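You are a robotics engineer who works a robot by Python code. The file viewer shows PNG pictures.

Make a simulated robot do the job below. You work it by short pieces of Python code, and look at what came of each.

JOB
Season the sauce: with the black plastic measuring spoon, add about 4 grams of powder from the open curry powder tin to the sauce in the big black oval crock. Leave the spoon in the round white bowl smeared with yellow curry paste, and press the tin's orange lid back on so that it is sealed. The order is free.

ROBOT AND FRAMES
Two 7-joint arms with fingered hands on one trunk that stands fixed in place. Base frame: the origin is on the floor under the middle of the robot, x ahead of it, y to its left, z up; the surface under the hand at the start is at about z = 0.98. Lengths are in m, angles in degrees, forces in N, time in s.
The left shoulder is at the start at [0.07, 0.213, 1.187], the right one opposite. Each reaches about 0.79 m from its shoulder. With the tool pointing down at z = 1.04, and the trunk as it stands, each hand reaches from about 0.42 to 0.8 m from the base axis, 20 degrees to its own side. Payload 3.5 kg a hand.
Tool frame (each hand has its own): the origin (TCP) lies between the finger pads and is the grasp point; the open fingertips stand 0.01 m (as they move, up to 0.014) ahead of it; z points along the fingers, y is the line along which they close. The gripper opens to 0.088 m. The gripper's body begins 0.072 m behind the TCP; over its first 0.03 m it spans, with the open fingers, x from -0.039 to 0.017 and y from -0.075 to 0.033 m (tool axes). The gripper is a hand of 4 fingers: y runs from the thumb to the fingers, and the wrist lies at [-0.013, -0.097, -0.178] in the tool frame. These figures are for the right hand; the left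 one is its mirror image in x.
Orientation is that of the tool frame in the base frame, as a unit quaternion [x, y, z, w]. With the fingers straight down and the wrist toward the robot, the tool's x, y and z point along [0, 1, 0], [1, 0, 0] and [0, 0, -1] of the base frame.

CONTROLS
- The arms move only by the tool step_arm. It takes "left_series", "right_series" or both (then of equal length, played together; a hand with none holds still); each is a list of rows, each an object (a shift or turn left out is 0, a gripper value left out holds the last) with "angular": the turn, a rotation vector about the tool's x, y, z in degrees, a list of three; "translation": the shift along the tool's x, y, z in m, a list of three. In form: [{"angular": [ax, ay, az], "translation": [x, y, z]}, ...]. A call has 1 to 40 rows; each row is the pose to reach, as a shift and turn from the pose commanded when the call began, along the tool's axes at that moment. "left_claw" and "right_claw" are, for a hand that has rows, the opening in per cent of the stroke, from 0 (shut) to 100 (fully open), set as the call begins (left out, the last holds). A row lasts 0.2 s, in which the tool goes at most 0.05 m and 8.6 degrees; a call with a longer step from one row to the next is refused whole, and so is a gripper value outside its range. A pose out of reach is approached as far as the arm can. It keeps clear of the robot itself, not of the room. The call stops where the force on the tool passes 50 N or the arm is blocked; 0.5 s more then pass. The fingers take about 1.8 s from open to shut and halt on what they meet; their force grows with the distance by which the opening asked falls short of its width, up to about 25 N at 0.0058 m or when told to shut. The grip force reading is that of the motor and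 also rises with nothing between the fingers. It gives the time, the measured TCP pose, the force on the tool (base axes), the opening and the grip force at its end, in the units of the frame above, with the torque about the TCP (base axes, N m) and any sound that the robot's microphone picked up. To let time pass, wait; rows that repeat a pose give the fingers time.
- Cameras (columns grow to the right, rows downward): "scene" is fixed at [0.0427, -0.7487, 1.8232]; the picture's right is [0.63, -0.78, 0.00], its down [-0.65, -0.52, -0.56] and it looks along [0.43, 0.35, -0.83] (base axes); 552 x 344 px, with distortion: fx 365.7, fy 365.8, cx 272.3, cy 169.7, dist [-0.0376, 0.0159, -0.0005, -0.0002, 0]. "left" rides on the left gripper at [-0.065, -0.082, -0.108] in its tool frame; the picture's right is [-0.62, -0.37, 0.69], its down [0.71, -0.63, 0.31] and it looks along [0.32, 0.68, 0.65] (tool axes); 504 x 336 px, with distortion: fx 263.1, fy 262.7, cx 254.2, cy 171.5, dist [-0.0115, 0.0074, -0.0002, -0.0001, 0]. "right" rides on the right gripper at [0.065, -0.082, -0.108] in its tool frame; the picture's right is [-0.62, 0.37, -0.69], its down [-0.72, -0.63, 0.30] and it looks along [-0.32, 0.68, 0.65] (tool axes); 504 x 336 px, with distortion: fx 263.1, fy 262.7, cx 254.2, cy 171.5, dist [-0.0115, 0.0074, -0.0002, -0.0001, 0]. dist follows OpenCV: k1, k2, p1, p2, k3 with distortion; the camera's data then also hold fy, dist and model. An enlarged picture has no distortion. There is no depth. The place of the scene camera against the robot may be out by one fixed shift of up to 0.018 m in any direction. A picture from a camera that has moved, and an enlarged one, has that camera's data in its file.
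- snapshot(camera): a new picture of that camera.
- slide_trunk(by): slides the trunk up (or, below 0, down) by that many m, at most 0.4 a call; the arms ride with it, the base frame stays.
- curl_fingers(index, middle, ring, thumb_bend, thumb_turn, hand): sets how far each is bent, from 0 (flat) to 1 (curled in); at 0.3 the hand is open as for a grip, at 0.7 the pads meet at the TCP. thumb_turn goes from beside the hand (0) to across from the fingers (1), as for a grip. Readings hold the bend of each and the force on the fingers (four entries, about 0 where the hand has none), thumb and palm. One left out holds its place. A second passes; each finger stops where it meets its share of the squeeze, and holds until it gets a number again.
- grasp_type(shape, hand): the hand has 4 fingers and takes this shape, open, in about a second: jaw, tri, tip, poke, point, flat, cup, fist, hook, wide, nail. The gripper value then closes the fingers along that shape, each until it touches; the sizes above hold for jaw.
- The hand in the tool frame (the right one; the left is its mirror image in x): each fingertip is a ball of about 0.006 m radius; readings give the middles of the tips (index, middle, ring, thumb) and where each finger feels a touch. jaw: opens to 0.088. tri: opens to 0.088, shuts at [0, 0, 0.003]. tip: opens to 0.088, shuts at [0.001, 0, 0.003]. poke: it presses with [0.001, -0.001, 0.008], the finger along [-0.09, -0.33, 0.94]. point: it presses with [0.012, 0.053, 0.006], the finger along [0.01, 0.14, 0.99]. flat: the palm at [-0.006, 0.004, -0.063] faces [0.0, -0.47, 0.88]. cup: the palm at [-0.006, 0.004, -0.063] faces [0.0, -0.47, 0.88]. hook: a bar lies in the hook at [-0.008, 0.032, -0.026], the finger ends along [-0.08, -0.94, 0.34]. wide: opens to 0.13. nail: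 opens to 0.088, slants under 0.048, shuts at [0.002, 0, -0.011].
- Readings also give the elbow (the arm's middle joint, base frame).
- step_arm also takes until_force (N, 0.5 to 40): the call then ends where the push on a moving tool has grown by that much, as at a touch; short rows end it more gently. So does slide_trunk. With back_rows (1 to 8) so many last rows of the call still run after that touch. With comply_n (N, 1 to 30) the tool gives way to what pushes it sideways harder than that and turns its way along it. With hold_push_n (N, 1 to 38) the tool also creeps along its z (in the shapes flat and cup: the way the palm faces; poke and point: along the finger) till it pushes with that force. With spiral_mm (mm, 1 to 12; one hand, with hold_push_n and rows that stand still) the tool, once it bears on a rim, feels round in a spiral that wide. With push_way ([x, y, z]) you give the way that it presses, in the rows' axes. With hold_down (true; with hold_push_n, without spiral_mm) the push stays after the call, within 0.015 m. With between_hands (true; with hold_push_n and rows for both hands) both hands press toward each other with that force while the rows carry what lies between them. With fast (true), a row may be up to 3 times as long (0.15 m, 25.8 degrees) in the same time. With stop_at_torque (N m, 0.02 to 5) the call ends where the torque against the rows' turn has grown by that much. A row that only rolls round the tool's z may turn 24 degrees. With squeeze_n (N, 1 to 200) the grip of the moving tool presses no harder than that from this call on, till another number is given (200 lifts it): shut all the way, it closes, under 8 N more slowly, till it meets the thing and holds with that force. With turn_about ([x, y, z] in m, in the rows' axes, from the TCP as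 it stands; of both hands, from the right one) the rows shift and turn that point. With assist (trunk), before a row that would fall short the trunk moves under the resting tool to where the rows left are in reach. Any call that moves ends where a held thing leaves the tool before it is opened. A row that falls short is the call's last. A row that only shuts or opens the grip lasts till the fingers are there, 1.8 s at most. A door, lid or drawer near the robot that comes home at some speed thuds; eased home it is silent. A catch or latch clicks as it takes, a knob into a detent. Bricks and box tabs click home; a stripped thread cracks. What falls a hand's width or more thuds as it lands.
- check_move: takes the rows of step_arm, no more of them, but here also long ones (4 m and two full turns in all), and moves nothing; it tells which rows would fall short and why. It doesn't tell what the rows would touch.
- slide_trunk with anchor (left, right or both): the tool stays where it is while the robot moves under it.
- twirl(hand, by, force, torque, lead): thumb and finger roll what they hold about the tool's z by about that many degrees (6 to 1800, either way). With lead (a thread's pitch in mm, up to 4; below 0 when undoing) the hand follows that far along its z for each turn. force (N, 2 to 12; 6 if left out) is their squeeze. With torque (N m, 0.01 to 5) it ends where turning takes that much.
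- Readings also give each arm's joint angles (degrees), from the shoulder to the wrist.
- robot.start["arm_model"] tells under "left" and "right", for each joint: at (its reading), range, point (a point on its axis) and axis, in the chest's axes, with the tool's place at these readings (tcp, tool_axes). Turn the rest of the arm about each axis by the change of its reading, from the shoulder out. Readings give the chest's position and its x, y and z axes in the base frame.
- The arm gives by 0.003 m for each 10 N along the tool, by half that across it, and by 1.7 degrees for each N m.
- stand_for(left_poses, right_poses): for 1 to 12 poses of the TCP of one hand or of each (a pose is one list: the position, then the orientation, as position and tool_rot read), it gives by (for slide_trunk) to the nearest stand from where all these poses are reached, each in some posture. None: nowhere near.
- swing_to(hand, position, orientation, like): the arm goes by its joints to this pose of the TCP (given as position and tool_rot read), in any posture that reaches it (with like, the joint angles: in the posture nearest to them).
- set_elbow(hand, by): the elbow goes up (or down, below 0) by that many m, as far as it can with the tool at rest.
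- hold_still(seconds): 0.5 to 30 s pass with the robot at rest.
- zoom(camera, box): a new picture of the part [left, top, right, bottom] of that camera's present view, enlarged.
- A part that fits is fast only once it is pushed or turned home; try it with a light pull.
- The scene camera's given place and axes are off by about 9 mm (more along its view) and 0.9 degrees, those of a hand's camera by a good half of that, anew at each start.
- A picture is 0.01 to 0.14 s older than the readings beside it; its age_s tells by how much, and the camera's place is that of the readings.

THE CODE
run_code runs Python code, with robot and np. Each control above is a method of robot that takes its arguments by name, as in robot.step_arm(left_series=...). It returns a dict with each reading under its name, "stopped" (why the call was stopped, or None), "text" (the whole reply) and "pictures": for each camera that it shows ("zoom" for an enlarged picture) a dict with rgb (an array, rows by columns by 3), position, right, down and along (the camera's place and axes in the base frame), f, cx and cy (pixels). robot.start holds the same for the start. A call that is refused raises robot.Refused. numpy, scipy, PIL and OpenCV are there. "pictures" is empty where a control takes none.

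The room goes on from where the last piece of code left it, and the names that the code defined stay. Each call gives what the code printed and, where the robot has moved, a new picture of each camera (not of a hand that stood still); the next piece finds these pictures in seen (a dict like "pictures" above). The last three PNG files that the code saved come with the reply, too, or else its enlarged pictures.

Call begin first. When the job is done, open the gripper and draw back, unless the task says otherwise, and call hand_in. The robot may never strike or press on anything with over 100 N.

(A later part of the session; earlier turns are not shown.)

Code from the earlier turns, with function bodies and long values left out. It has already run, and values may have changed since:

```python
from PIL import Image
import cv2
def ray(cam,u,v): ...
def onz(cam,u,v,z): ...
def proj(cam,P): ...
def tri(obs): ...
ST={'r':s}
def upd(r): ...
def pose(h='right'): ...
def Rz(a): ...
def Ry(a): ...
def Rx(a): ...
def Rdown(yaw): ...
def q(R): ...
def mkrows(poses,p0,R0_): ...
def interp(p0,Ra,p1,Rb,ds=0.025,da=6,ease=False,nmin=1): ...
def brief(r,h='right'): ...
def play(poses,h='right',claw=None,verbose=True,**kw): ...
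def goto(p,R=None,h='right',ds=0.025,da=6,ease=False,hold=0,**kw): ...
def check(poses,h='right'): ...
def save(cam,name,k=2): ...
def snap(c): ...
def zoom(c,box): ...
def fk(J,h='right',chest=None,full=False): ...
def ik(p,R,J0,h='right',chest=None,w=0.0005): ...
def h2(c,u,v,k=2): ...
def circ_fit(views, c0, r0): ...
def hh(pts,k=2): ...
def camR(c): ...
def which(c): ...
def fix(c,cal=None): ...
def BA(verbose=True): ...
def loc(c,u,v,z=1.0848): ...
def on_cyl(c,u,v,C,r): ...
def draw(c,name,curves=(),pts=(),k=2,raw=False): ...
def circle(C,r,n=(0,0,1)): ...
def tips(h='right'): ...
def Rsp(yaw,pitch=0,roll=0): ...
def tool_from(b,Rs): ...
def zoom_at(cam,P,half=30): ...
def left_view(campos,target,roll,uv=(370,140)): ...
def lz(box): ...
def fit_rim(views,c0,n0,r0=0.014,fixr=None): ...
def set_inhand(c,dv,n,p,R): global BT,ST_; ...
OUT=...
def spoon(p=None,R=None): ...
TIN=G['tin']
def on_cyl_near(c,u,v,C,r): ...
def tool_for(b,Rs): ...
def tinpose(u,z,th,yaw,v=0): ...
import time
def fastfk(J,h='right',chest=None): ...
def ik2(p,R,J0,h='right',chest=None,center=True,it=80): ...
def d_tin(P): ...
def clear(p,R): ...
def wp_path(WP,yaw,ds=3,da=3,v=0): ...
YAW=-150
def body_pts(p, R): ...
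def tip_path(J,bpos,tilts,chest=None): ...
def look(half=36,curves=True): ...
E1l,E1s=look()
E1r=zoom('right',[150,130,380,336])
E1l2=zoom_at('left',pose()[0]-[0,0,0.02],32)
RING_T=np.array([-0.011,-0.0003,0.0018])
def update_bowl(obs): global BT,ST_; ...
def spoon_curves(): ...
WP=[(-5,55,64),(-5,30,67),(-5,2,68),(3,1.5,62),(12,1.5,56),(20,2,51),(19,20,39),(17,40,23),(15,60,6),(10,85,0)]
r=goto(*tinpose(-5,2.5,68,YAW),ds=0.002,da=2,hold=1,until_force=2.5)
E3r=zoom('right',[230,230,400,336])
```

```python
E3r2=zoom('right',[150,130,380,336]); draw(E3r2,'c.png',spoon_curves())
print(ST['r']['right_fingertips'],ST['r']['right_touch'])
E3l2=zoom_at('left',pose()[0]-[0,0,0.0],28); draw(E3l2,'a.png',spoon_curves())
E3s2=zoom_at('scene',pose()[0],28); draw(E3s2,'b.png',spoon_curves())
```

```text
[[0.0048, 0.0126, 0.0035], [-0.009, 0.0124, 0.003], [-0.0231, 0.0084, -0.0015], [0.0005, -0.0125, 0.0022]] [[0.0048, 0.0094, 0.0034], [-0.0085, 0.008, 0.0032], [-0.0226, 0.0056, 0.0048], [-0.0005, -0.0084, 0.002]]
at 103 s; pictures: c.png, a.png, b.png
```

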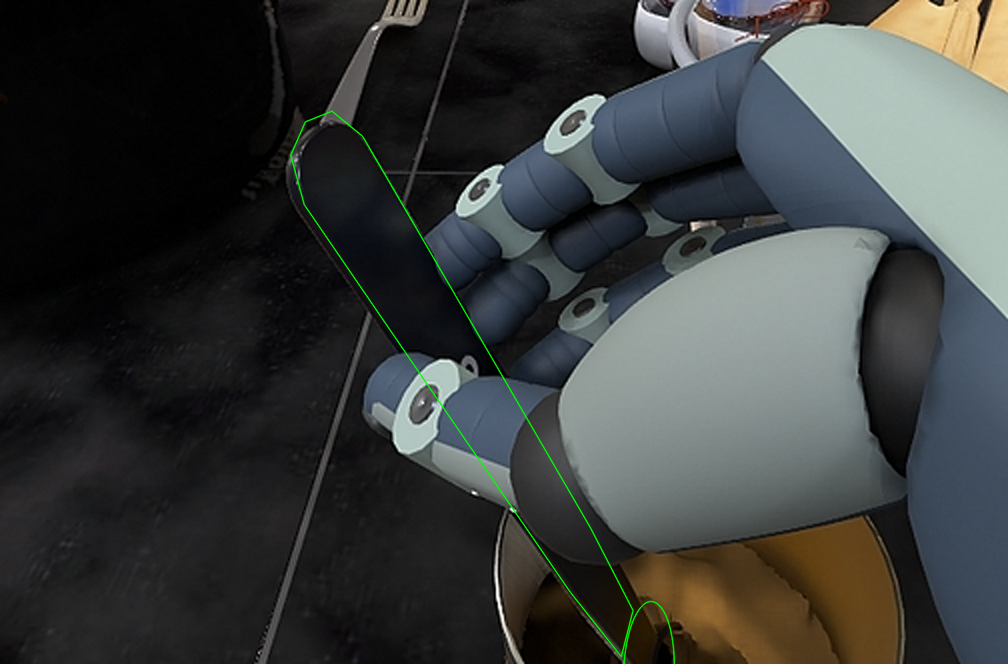

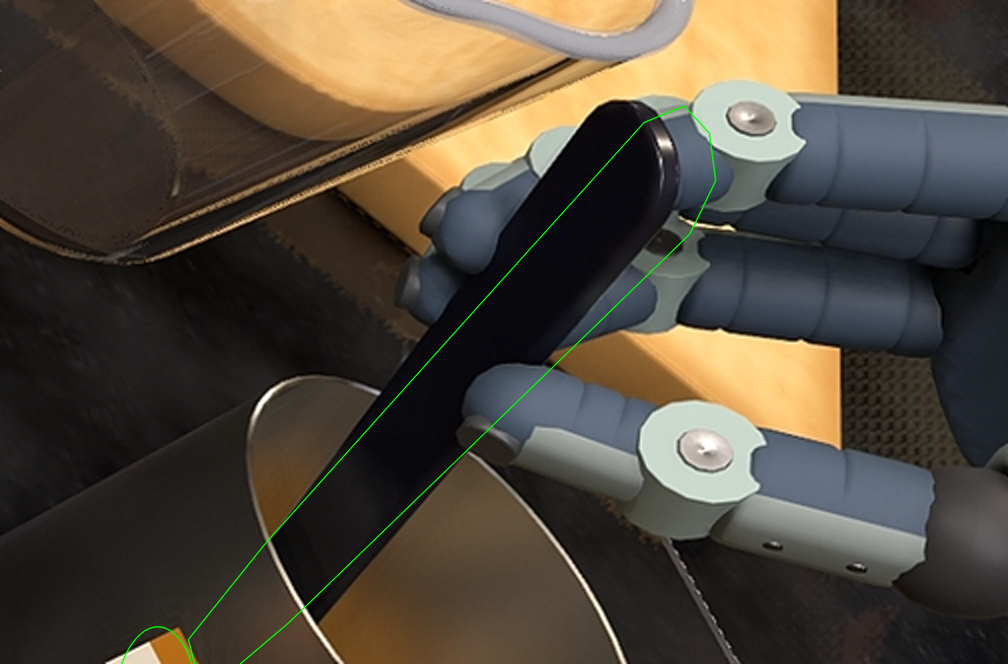

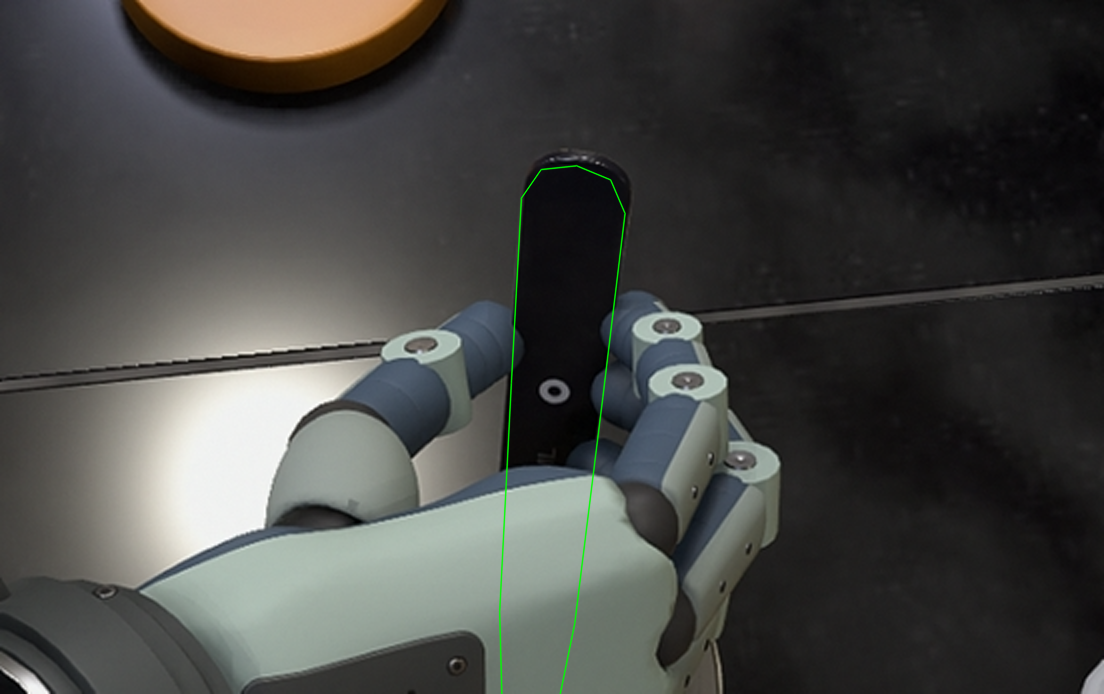

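```python
ws,ps=wp_path([(-4,2.5,68),(3,2,62),(12,2,56),(19,2.5,51),(19,12,45)],YAW,ds=1.6,da=1.3)
r=play(ps+[ps[-1]],until_force=3); print(len(ps),r['right_finger forces'],r['right_moment'])
E4l,E4s=look()
E4r=zoom('right',[230,230,400,336]); save(E4r,'c.png',2)
```

```text
t 111.3 stop None pos [0.3178, -0.5277, 1.0846] q [0.916, 0.278, 0.286, -0.05] F [-0.4, 0.5, -0.5] w 0.0142 gf 15.1 J [152.9, 32.1, -81.6, 128.6, -64.2, 17.3, -9.1] chestz 1.2551
22 [7.3, 3.5, 0.8, 0.0, 11.8, 0.0] [0.01, -0.03, -0.02]
bowl u,v,z [17.8  2.4 11. ] pitch 45.1
at 112 s; pictures: scene, right, a.png, b.png, c.png
```

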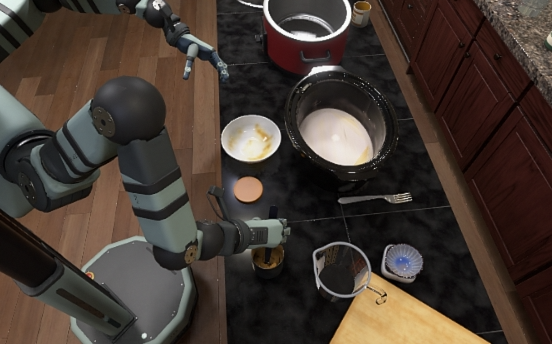

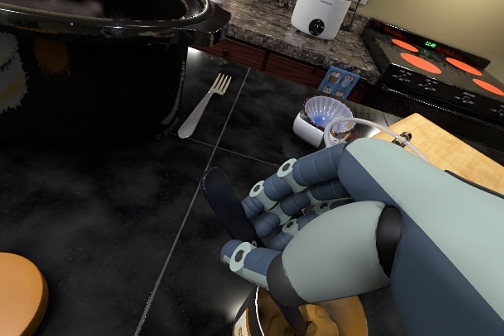

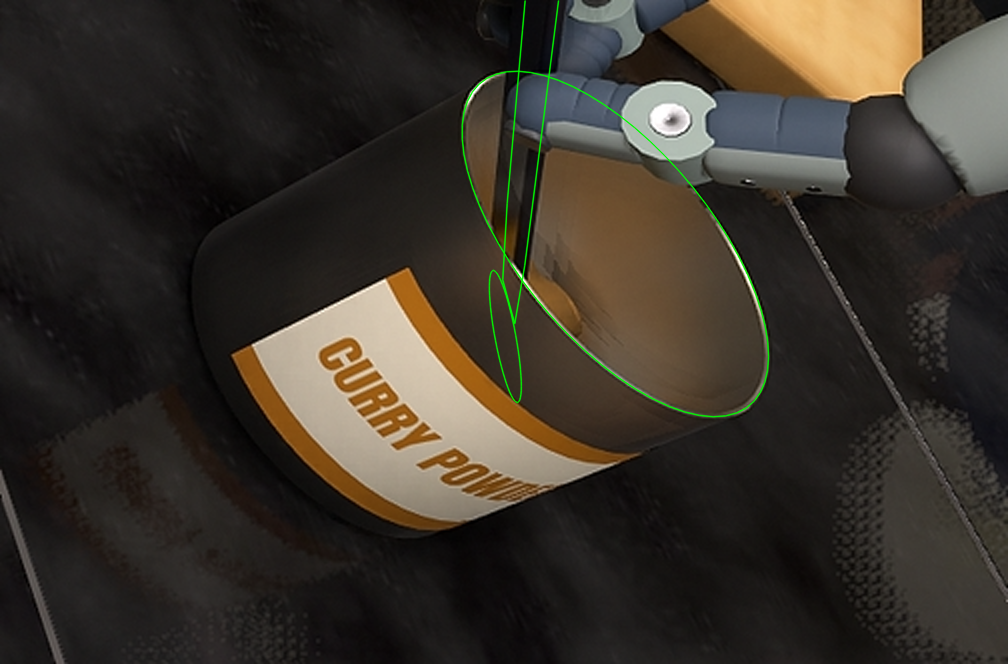

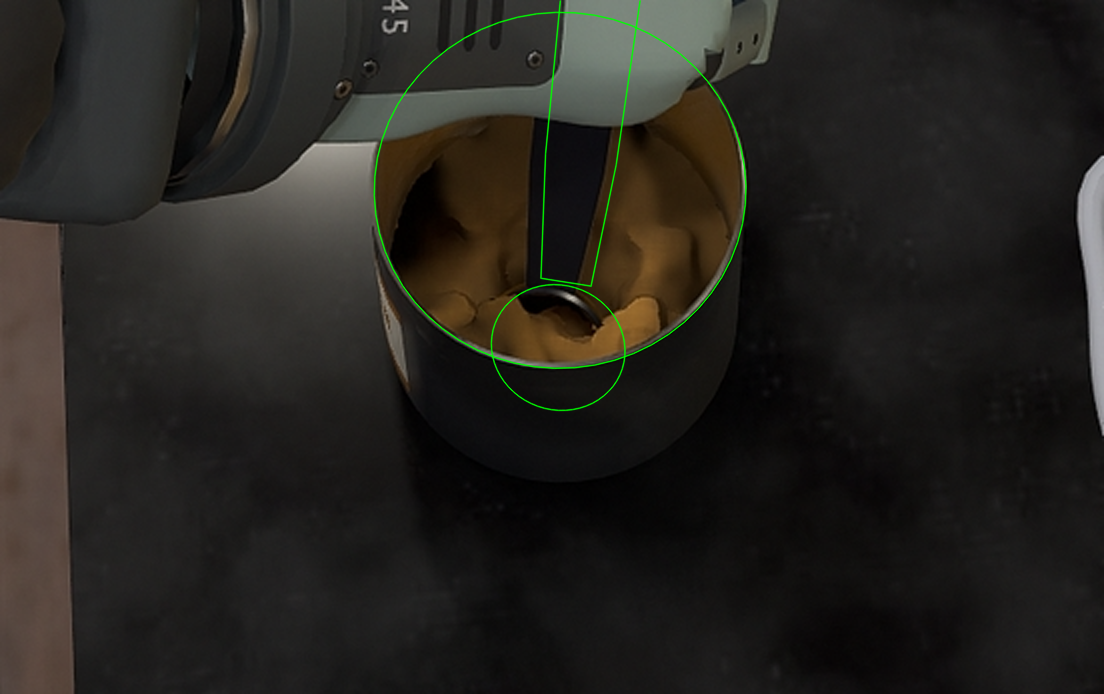

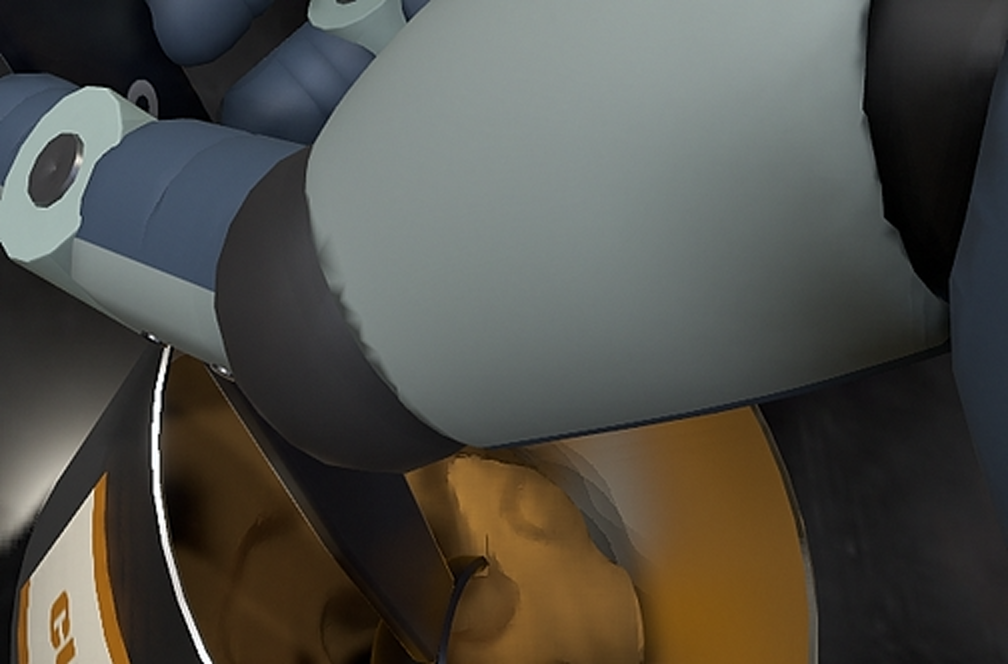

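```python
ws,ps=wp_path([(18,11,45),(18,20,40),(16,40,24),(13,60,7),(4,80,0)],YAW,ds=2.2,da=1.6)
r=play(ps+[ps[-1]],until_force=3); print(len(ps),r['right_finger forces'],r['right_moment'])
E5l,E5s=look(28,False)
E5r=zoom('right',[270,270,370,336]); save(E5r,'c.png',2)
```

```text
t 122.8 stop None pos [0.353, -0.5016, 1.0783] q [0.95, 0.295, -0.092, 0.035] F [0.2, -1.2, 0.1] w 0.0136 gf 15.0 J [126.2, -13.7, -66.4, 127.7, -29.6, 8.3, 26.6] chestz 1.2552
36 [8.2, 4.5, 0.1, 0.1, 11.4, 0.1] [0.0, -0.02, 0.02]
bowl u,v,z [ 4.6 -2.6 78.4] pitch 0.2
at 123 s; pictures: scene, right, a.png, b.png, c.png
```

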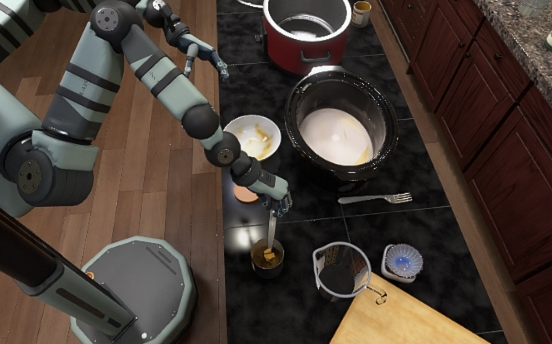

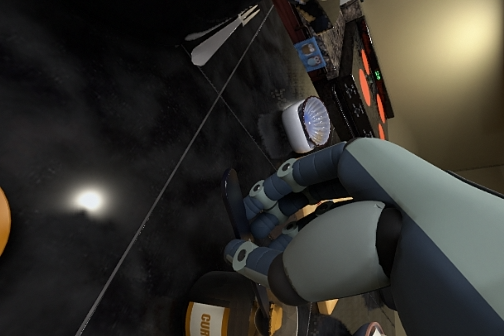

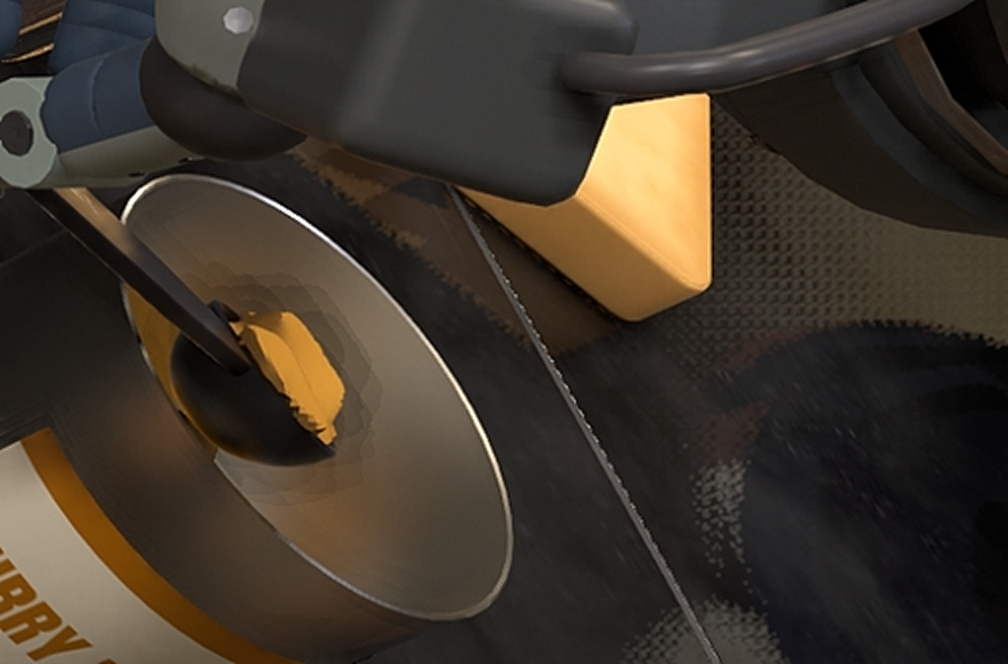

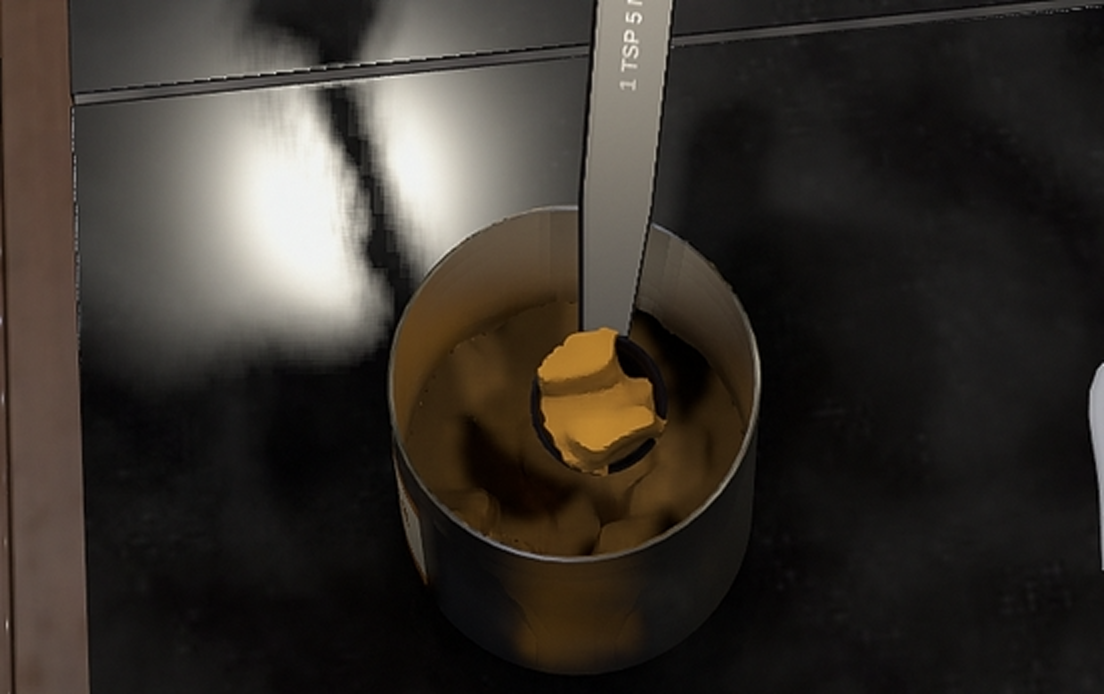

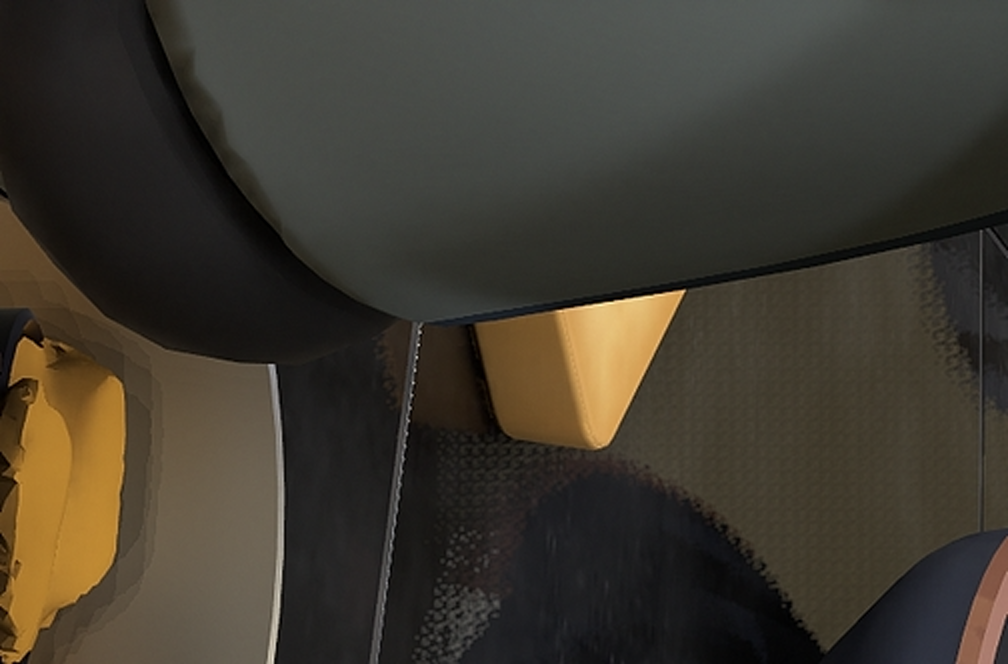

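```python
r=ST['r'];print(r['right_fingertips'],r['right_touch'],r['right_finger forces'],r['right_bend'])
E5r2=zoom('right',[150,130,380,336]); draw(E5r2,'c.png',spoon_curves())
E5l2=zoom_at('left',pose()[0]-[0,0,0.0],28); draw(E5l2,'a.png',[])
E5s2=zoom_at('scene',pose()[0],28); draw(E5s2,'b.png',[])
old=(BT.copy(),ST_.copy())
update_bowl([h2(E5s,599,404),h2(E5l,276,378)])
b,Rs=spoon();print(b,Rs, clear(*pose()))
```

```text
[[0.006, 0.0127, 0.0029], [-0.009, 0.0124, 0.003], [-0.0225, 0.0058, -0.0009], [-0.0009, -0.0109, 0.0005]] [[0.0046, 0.0097, 0.0012], [-0.0088, 0.0104, 0.0096], None, [-0.0008, -0.007, 0.0017]] [8.2, 4.5, 0.1, 0.1, 11.4, 0.1] [0.63, 0.64, 0.7, 0.64, 1.0]
bowl in tool [-0.0931 -0.0002  0.0525] resid [0.0001 0.0001] len 0.09652373579892251
[ 0.2694 -0.5594  1.045 ] [[-0.7688  0.5718 -0.2863]
 [-0.5361 -0.8204 -0.1989]
 [-0.3486  0.0005  0.9373]] [ 2.9008 16.6629 44.866  46.0189]
at 123 s; pictures: c.png, a.png, b.png
```

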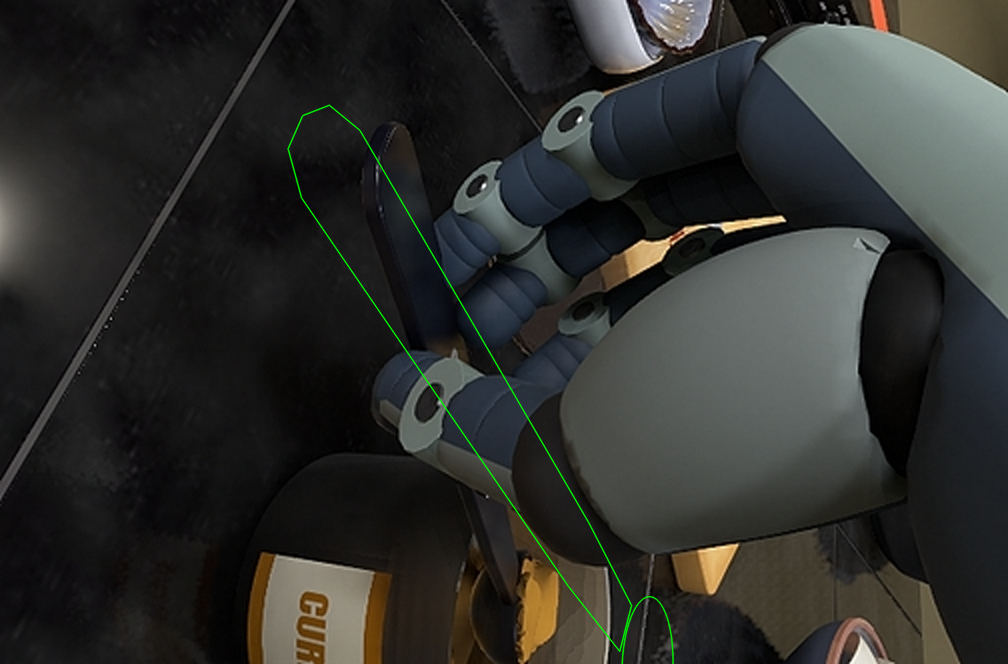

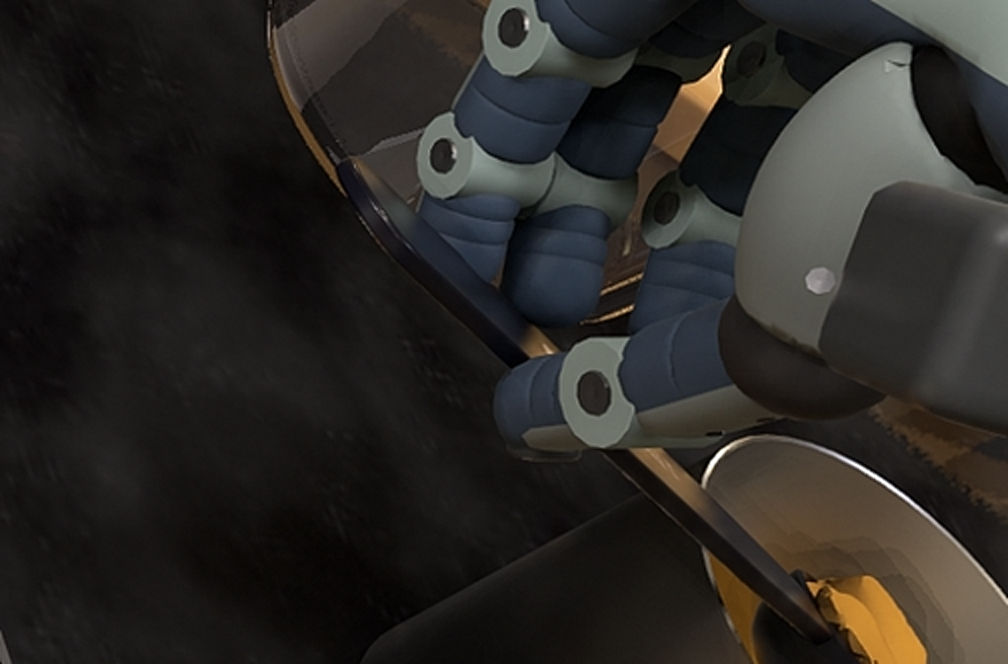

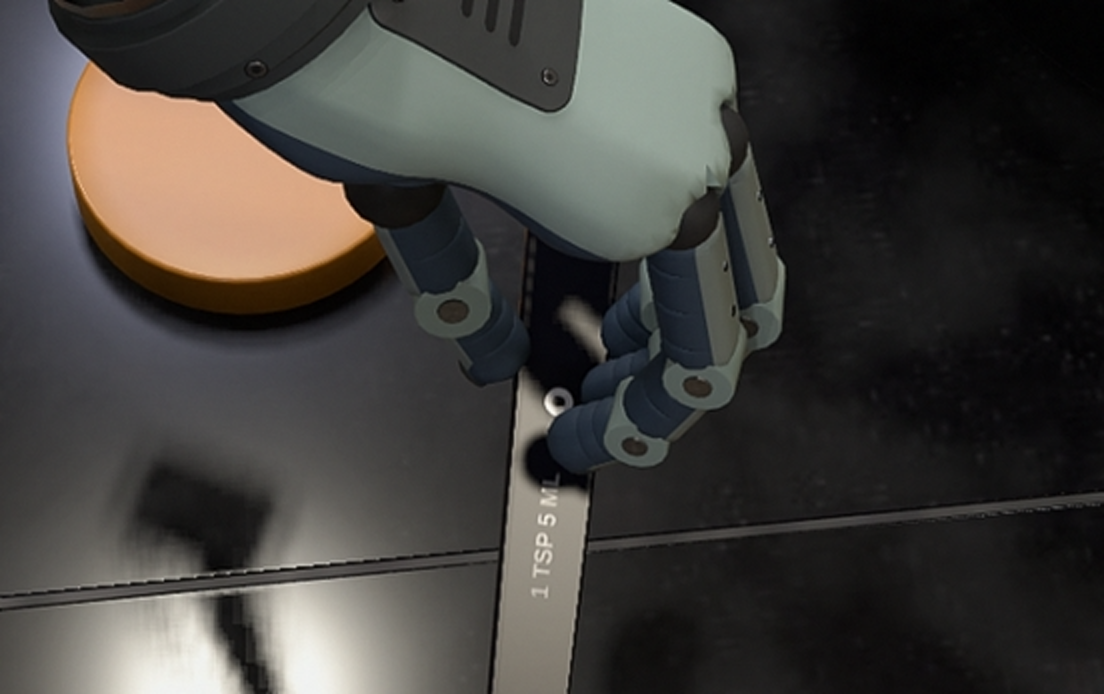

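```python
b,Rs=spoon()
yaw_now=np.degrees(np.arctan2(Rs[1,0],Rs[0,0]));print(yaw_now)
def spoon_path(targets,ds=0.004,da=2.0,ease=False):
    b,Rs=spoon();out=[]
    for b1,R1 in targets:
        out+=interp(b,Rs,np.array(b1,float),R1,ds,da,ease);b,Rs=np.array(b1,float),R1
    return [tool_for(*x) for x in out]
ps=spoon_path([([TIN[0],TIN[1],1.062],Rsp(yaw_now,8)),([TIN[0],TIN[1],1.078],Rsp(yaw_now,0))],ds=0.002,da=1.5)
print(np.array([clear(*x) for x in ps]).min(0),check(ps)[:200])
t0=time.time()
r=play(ps+[ps[-1]]); print(time.time()-t0,len(ps),r['right_finger forces'],r['right_touch'],r['right_fingertips'])
E6l,E6s=look(28,True)
E6r=zoom('right',[150,130,380,336]); draw(E6r,'c.png',spoon_curves())
```

```text
-145.11030297688956
[ 3.7992 17.2231 46.6926 46.8299] every row is in reach
right fingertips at the last pose, as now bent (base frame): [[0.367, -0.504, 1.071], [0.355, -0.51, 1.079], [0.344, -0.511, 1.089], [0.348, -0.487, 1.075]]
t 127.1 stop None pos [0.3575, -0.4926, 1.0767] q [0.917, 0.287, -0.261, 0.087] F [0.6, 0.6, 0.3] w 0.0118 gf 14.5 J [132.5, -14.0, -40.3, 123.0, 8.3, -5.4, 26.0] chestz 1.2568
4.674427509307861 18 [8.8, 4.1, 0.1, 0.0, 11.8, 0.1] [[0.0047, 0.0113, 0.0033], [-0.0081, 0.0104, 0.0083], None, [0.0007, -0.0074, 0.0019]] [[0.005, 0.0135, 0.004], [-0.0087, 0.0114, 0.0039], [-0.0225, 0.0058, -0.0009], [-0.0001, -0.0117, 0.0015]]
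bowl u,v,z [-1.7 -0.  81.4] pitch -0.3
at 127 s; pictures: scene, right, a.png, b.png, c.png
```

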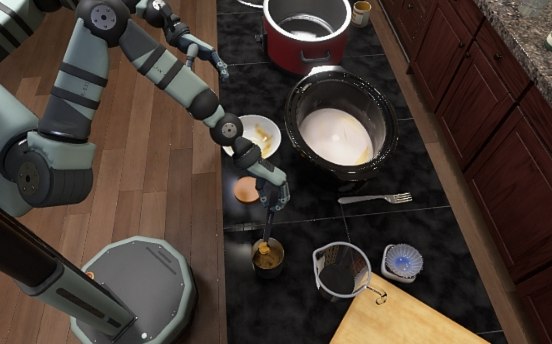

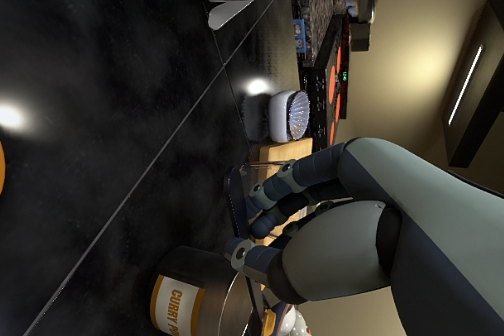

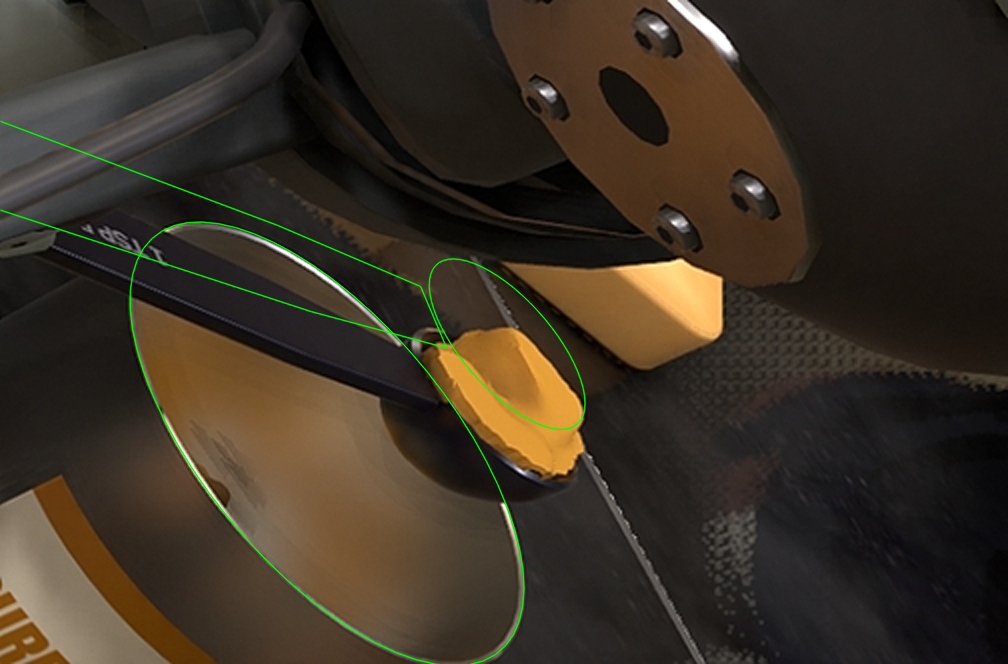

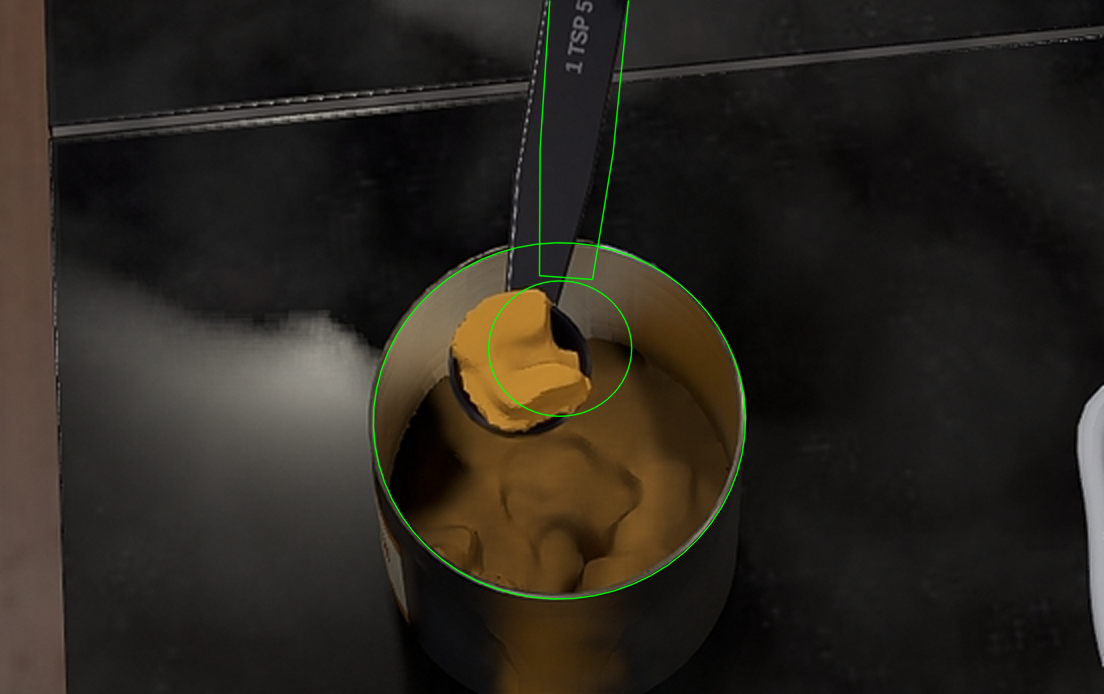

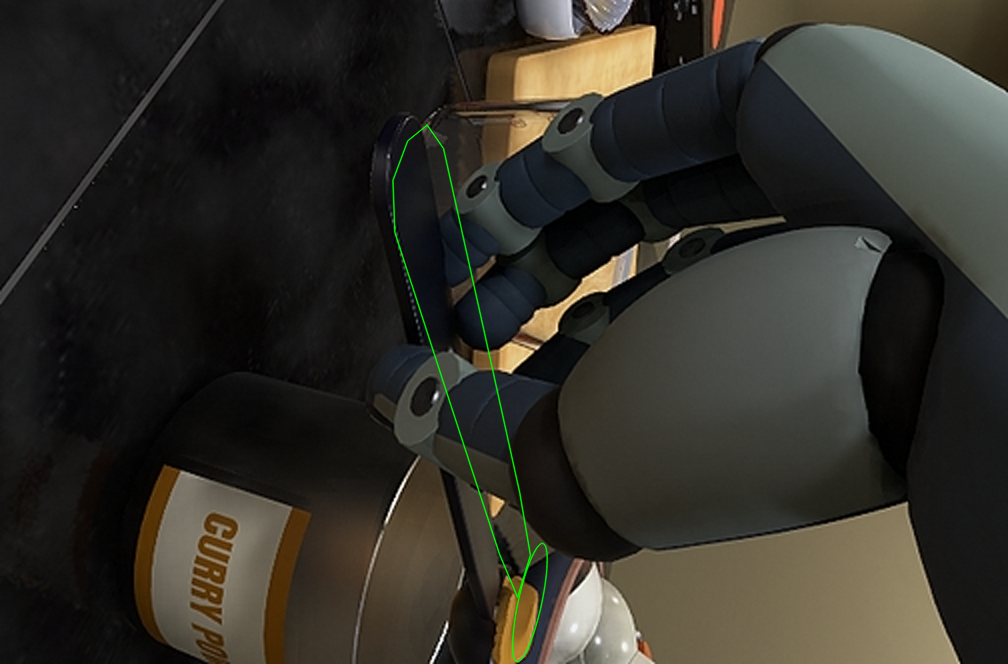

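```python
RING_T=np.array([0.002,0.001,0.0005])
c,n,rr,e=fit_rim([(E6l,hh([(413,345),(425,329),(440,331),(440,403),(480,442),(530,474),(565,482),(578,470)])),(E6s,hh([(449,362),(462,405),(490,429),(520,435),(555,425),(591,372),(583,330),(560,303)]))],spoon()[0]+[-0.005,0.005,-0.004],[0,0,1.],r0=0.0133)
p,R=pose();print(c,n,rr,e,R.T@(c-p))
set_inhand(c,c-(p+R@RING_T),n,p,R);print(BT,np.linalg.norm(BT-RING_T),ST_,spoon()[1])
ims=[]
bb=spoon()[0]
for i in range(4):
    r=upd(robot.hold_still(seconds=3))
    print(r['right_finger forces'],r['right_width'],r['right_touch'])
    ims.append(zoom_at('left',bb,28)['rgb'])
Image.fromarray(np.vstack([np.hstack(ims[:2]),np.hstack(ims[2:])])).save('a.png')
E7s2=zoom_at('scene',pose()[0]*0.5+bb*0.5,40); draw(E7s2,'b.png',spoon_curves())
E7r=zoom('right',[150,130,380,336]); draw(E7r,'c.png',spoon_curves())
```

```text
[ 0.2646 -0.5484  1.0756] [ 0.0757 -0.169   0.9827] 0.013507571154909621 1.2060464699340527 [-0.0912 -0.0074  0.058 ]
[-0.0912 -0.0074  0.058 ] 0.1098491299096153 [[-0.8484  0.0383 -0.528 ]
 [-0.0762  0.9781  0.1935]
 [ 0.5239  0.2044 -0.8269]] [[-0.8612  0.4989  0.0967]
 [-0.5082 -0.8469 -0.1567]
 [ 0.0037 -0.1841  0.9829]]
[8.8, 3.9, 0.0, 0.0, 12.1, 0.0] 0.0118 [[0.0054, 0.0112, 0.003], [-0.007, 0.0095, 0.0087], None, [0.0009, -0.0067, 0.0028]]
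[8.4, 4.5, 0.0, 0.0, 12.1, 0.0] 0.0118 [[0.0051, 0.0104, 0.0024], [-0.0076, 0.0089, 0.0087], None, [0.0007, -0.0072, 0.0028]]
[8.2, 4.5, 0.0, 0.1, 12.1, 0.0] 0.0118 [[0.0054, 0.0098, 0.0031], [-0.008, 0.009, 0.0091], None, [0.0011, -0.0068, 0.0033]]
[8.2, 4.5, 0.0, 0.0, 12.2, 0.1] 0.0118 [[0.0054, 0.0103, 0.0031], [-0.0082, 0.0086, 0.0086], None, [0.0013, -0.0072, 0.0031]]
at 139 s; pictures: scene, a.png, b.png, c.png
```

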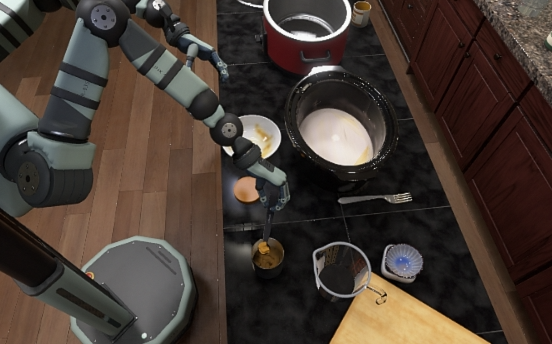

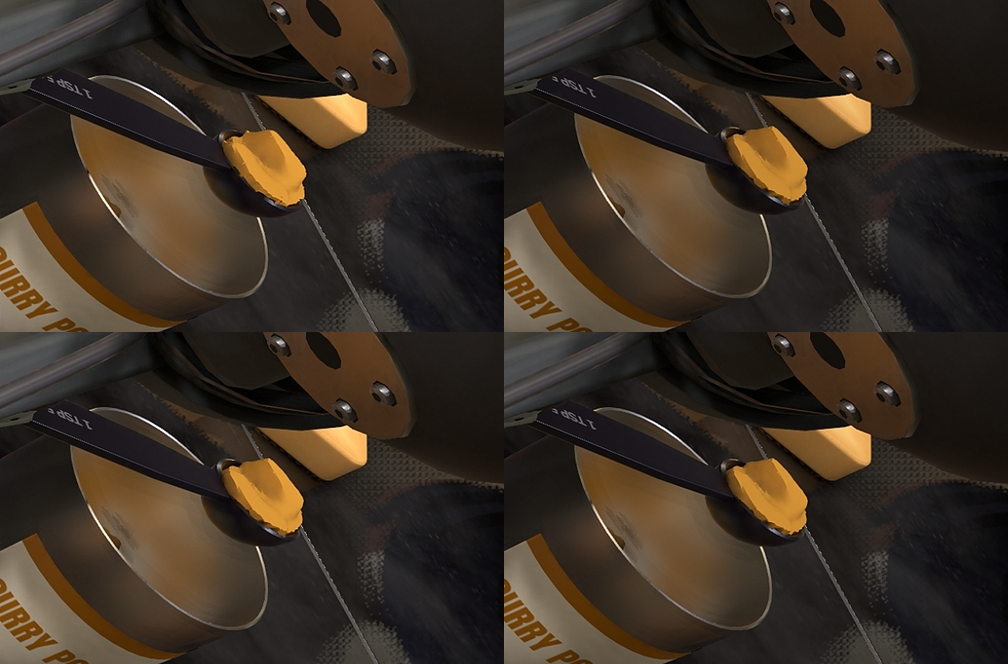

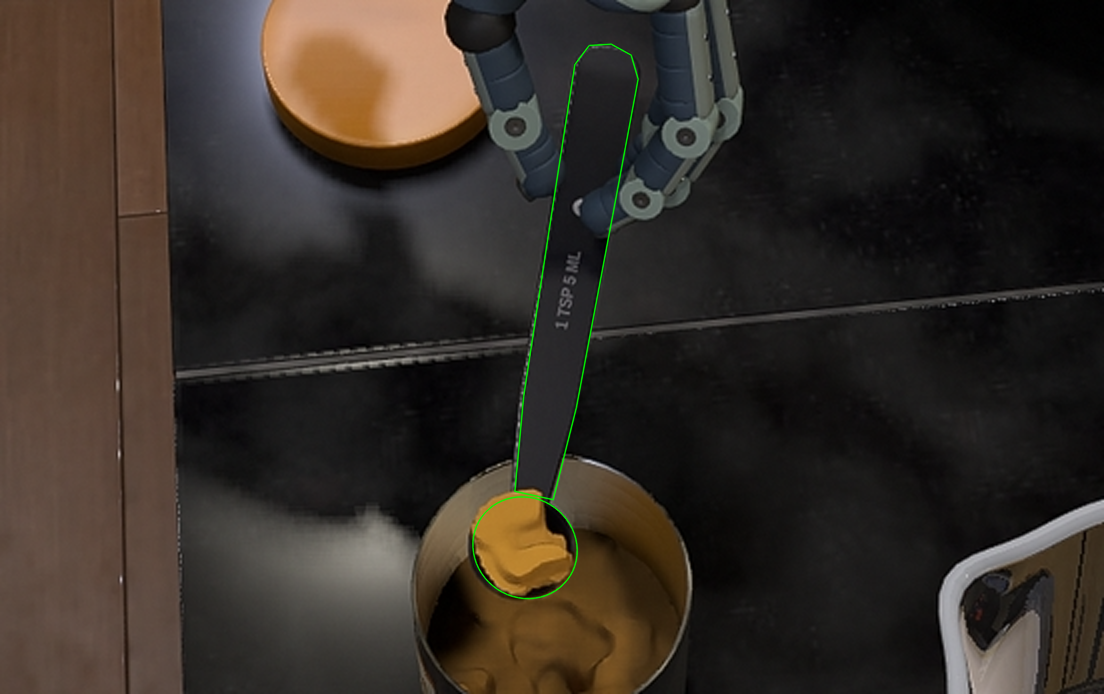

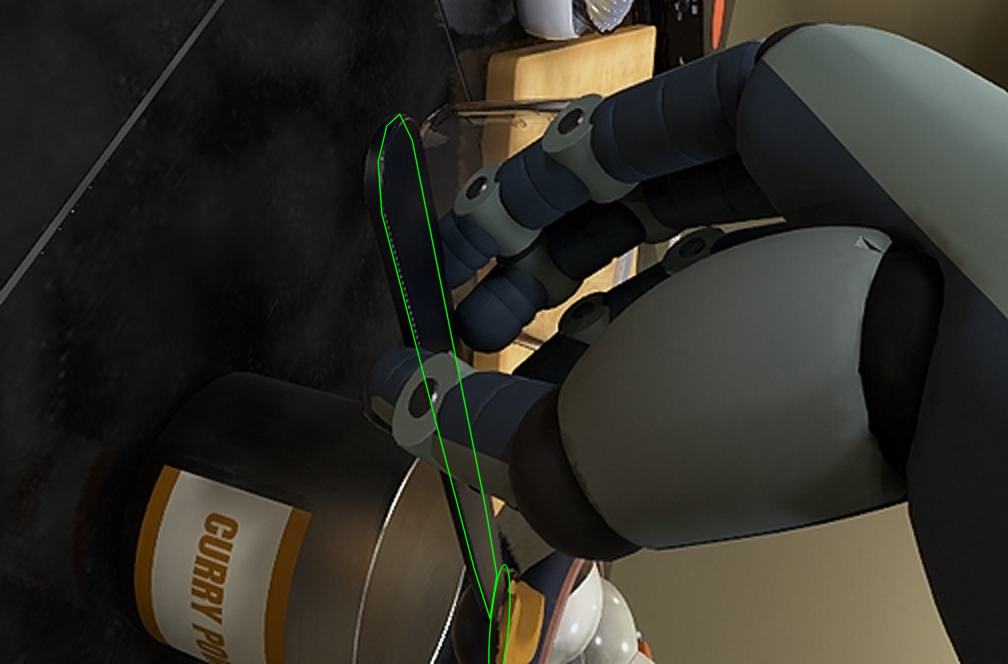

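```python
b,Rs=spoon()
def heap_views(tag,half=14):
    b,Rs=spoon()
    out={}
    for cam in ('scene','left','right'):
        out[cam]=zoom_at(cam,b,28)
    return out
def crop_at(c,P,w=0.025,size=440,curves=()):
    cf=fix(c);uv=proj(cf,P)[0];D=(np.array(P)-cf['position'])@cf['along'];hp=w*c['f']/D
    k=size/(2*hp)
    A=np.array([[k,0,size/2-k*uv[0]],[0,k,size/2-k*uv[1]]])
    im=cv2.warpAffine(c['rgb'],A,(size,size),flags=cv2.INTER_CUBIC)
    for cv in curves:
        w_=proj(cf,cv)@A[:,:2].T+A[:,2]
        cv2.polylines(im,[np.round(w_*16).astype(np.int32)],False,(0,255,0),1,cv2.LINE_AA,4)
    return im
HV1=heap_views('1'); HV1_pose=(b,Rs)
cv=[circle(b,0.0133,Rs[:,2]),np.array([b,b+Rs[:,2]*0.005]),circle(b+Rs[:,2]*0.005,0.001,Rs[:,2]),circle(b+Rs[:,2]*0.010,0.001,Rs[:,2])]
Image.fromarray(np.vstack([np.hstack([crop_at(HV1[k],b) for k in HV1]),np.hstack([crop_at(HV1[k],b,curves=cv) for k in HV1])])).save('a.png')
```

```text
at 139 s; pictures: a.png
```

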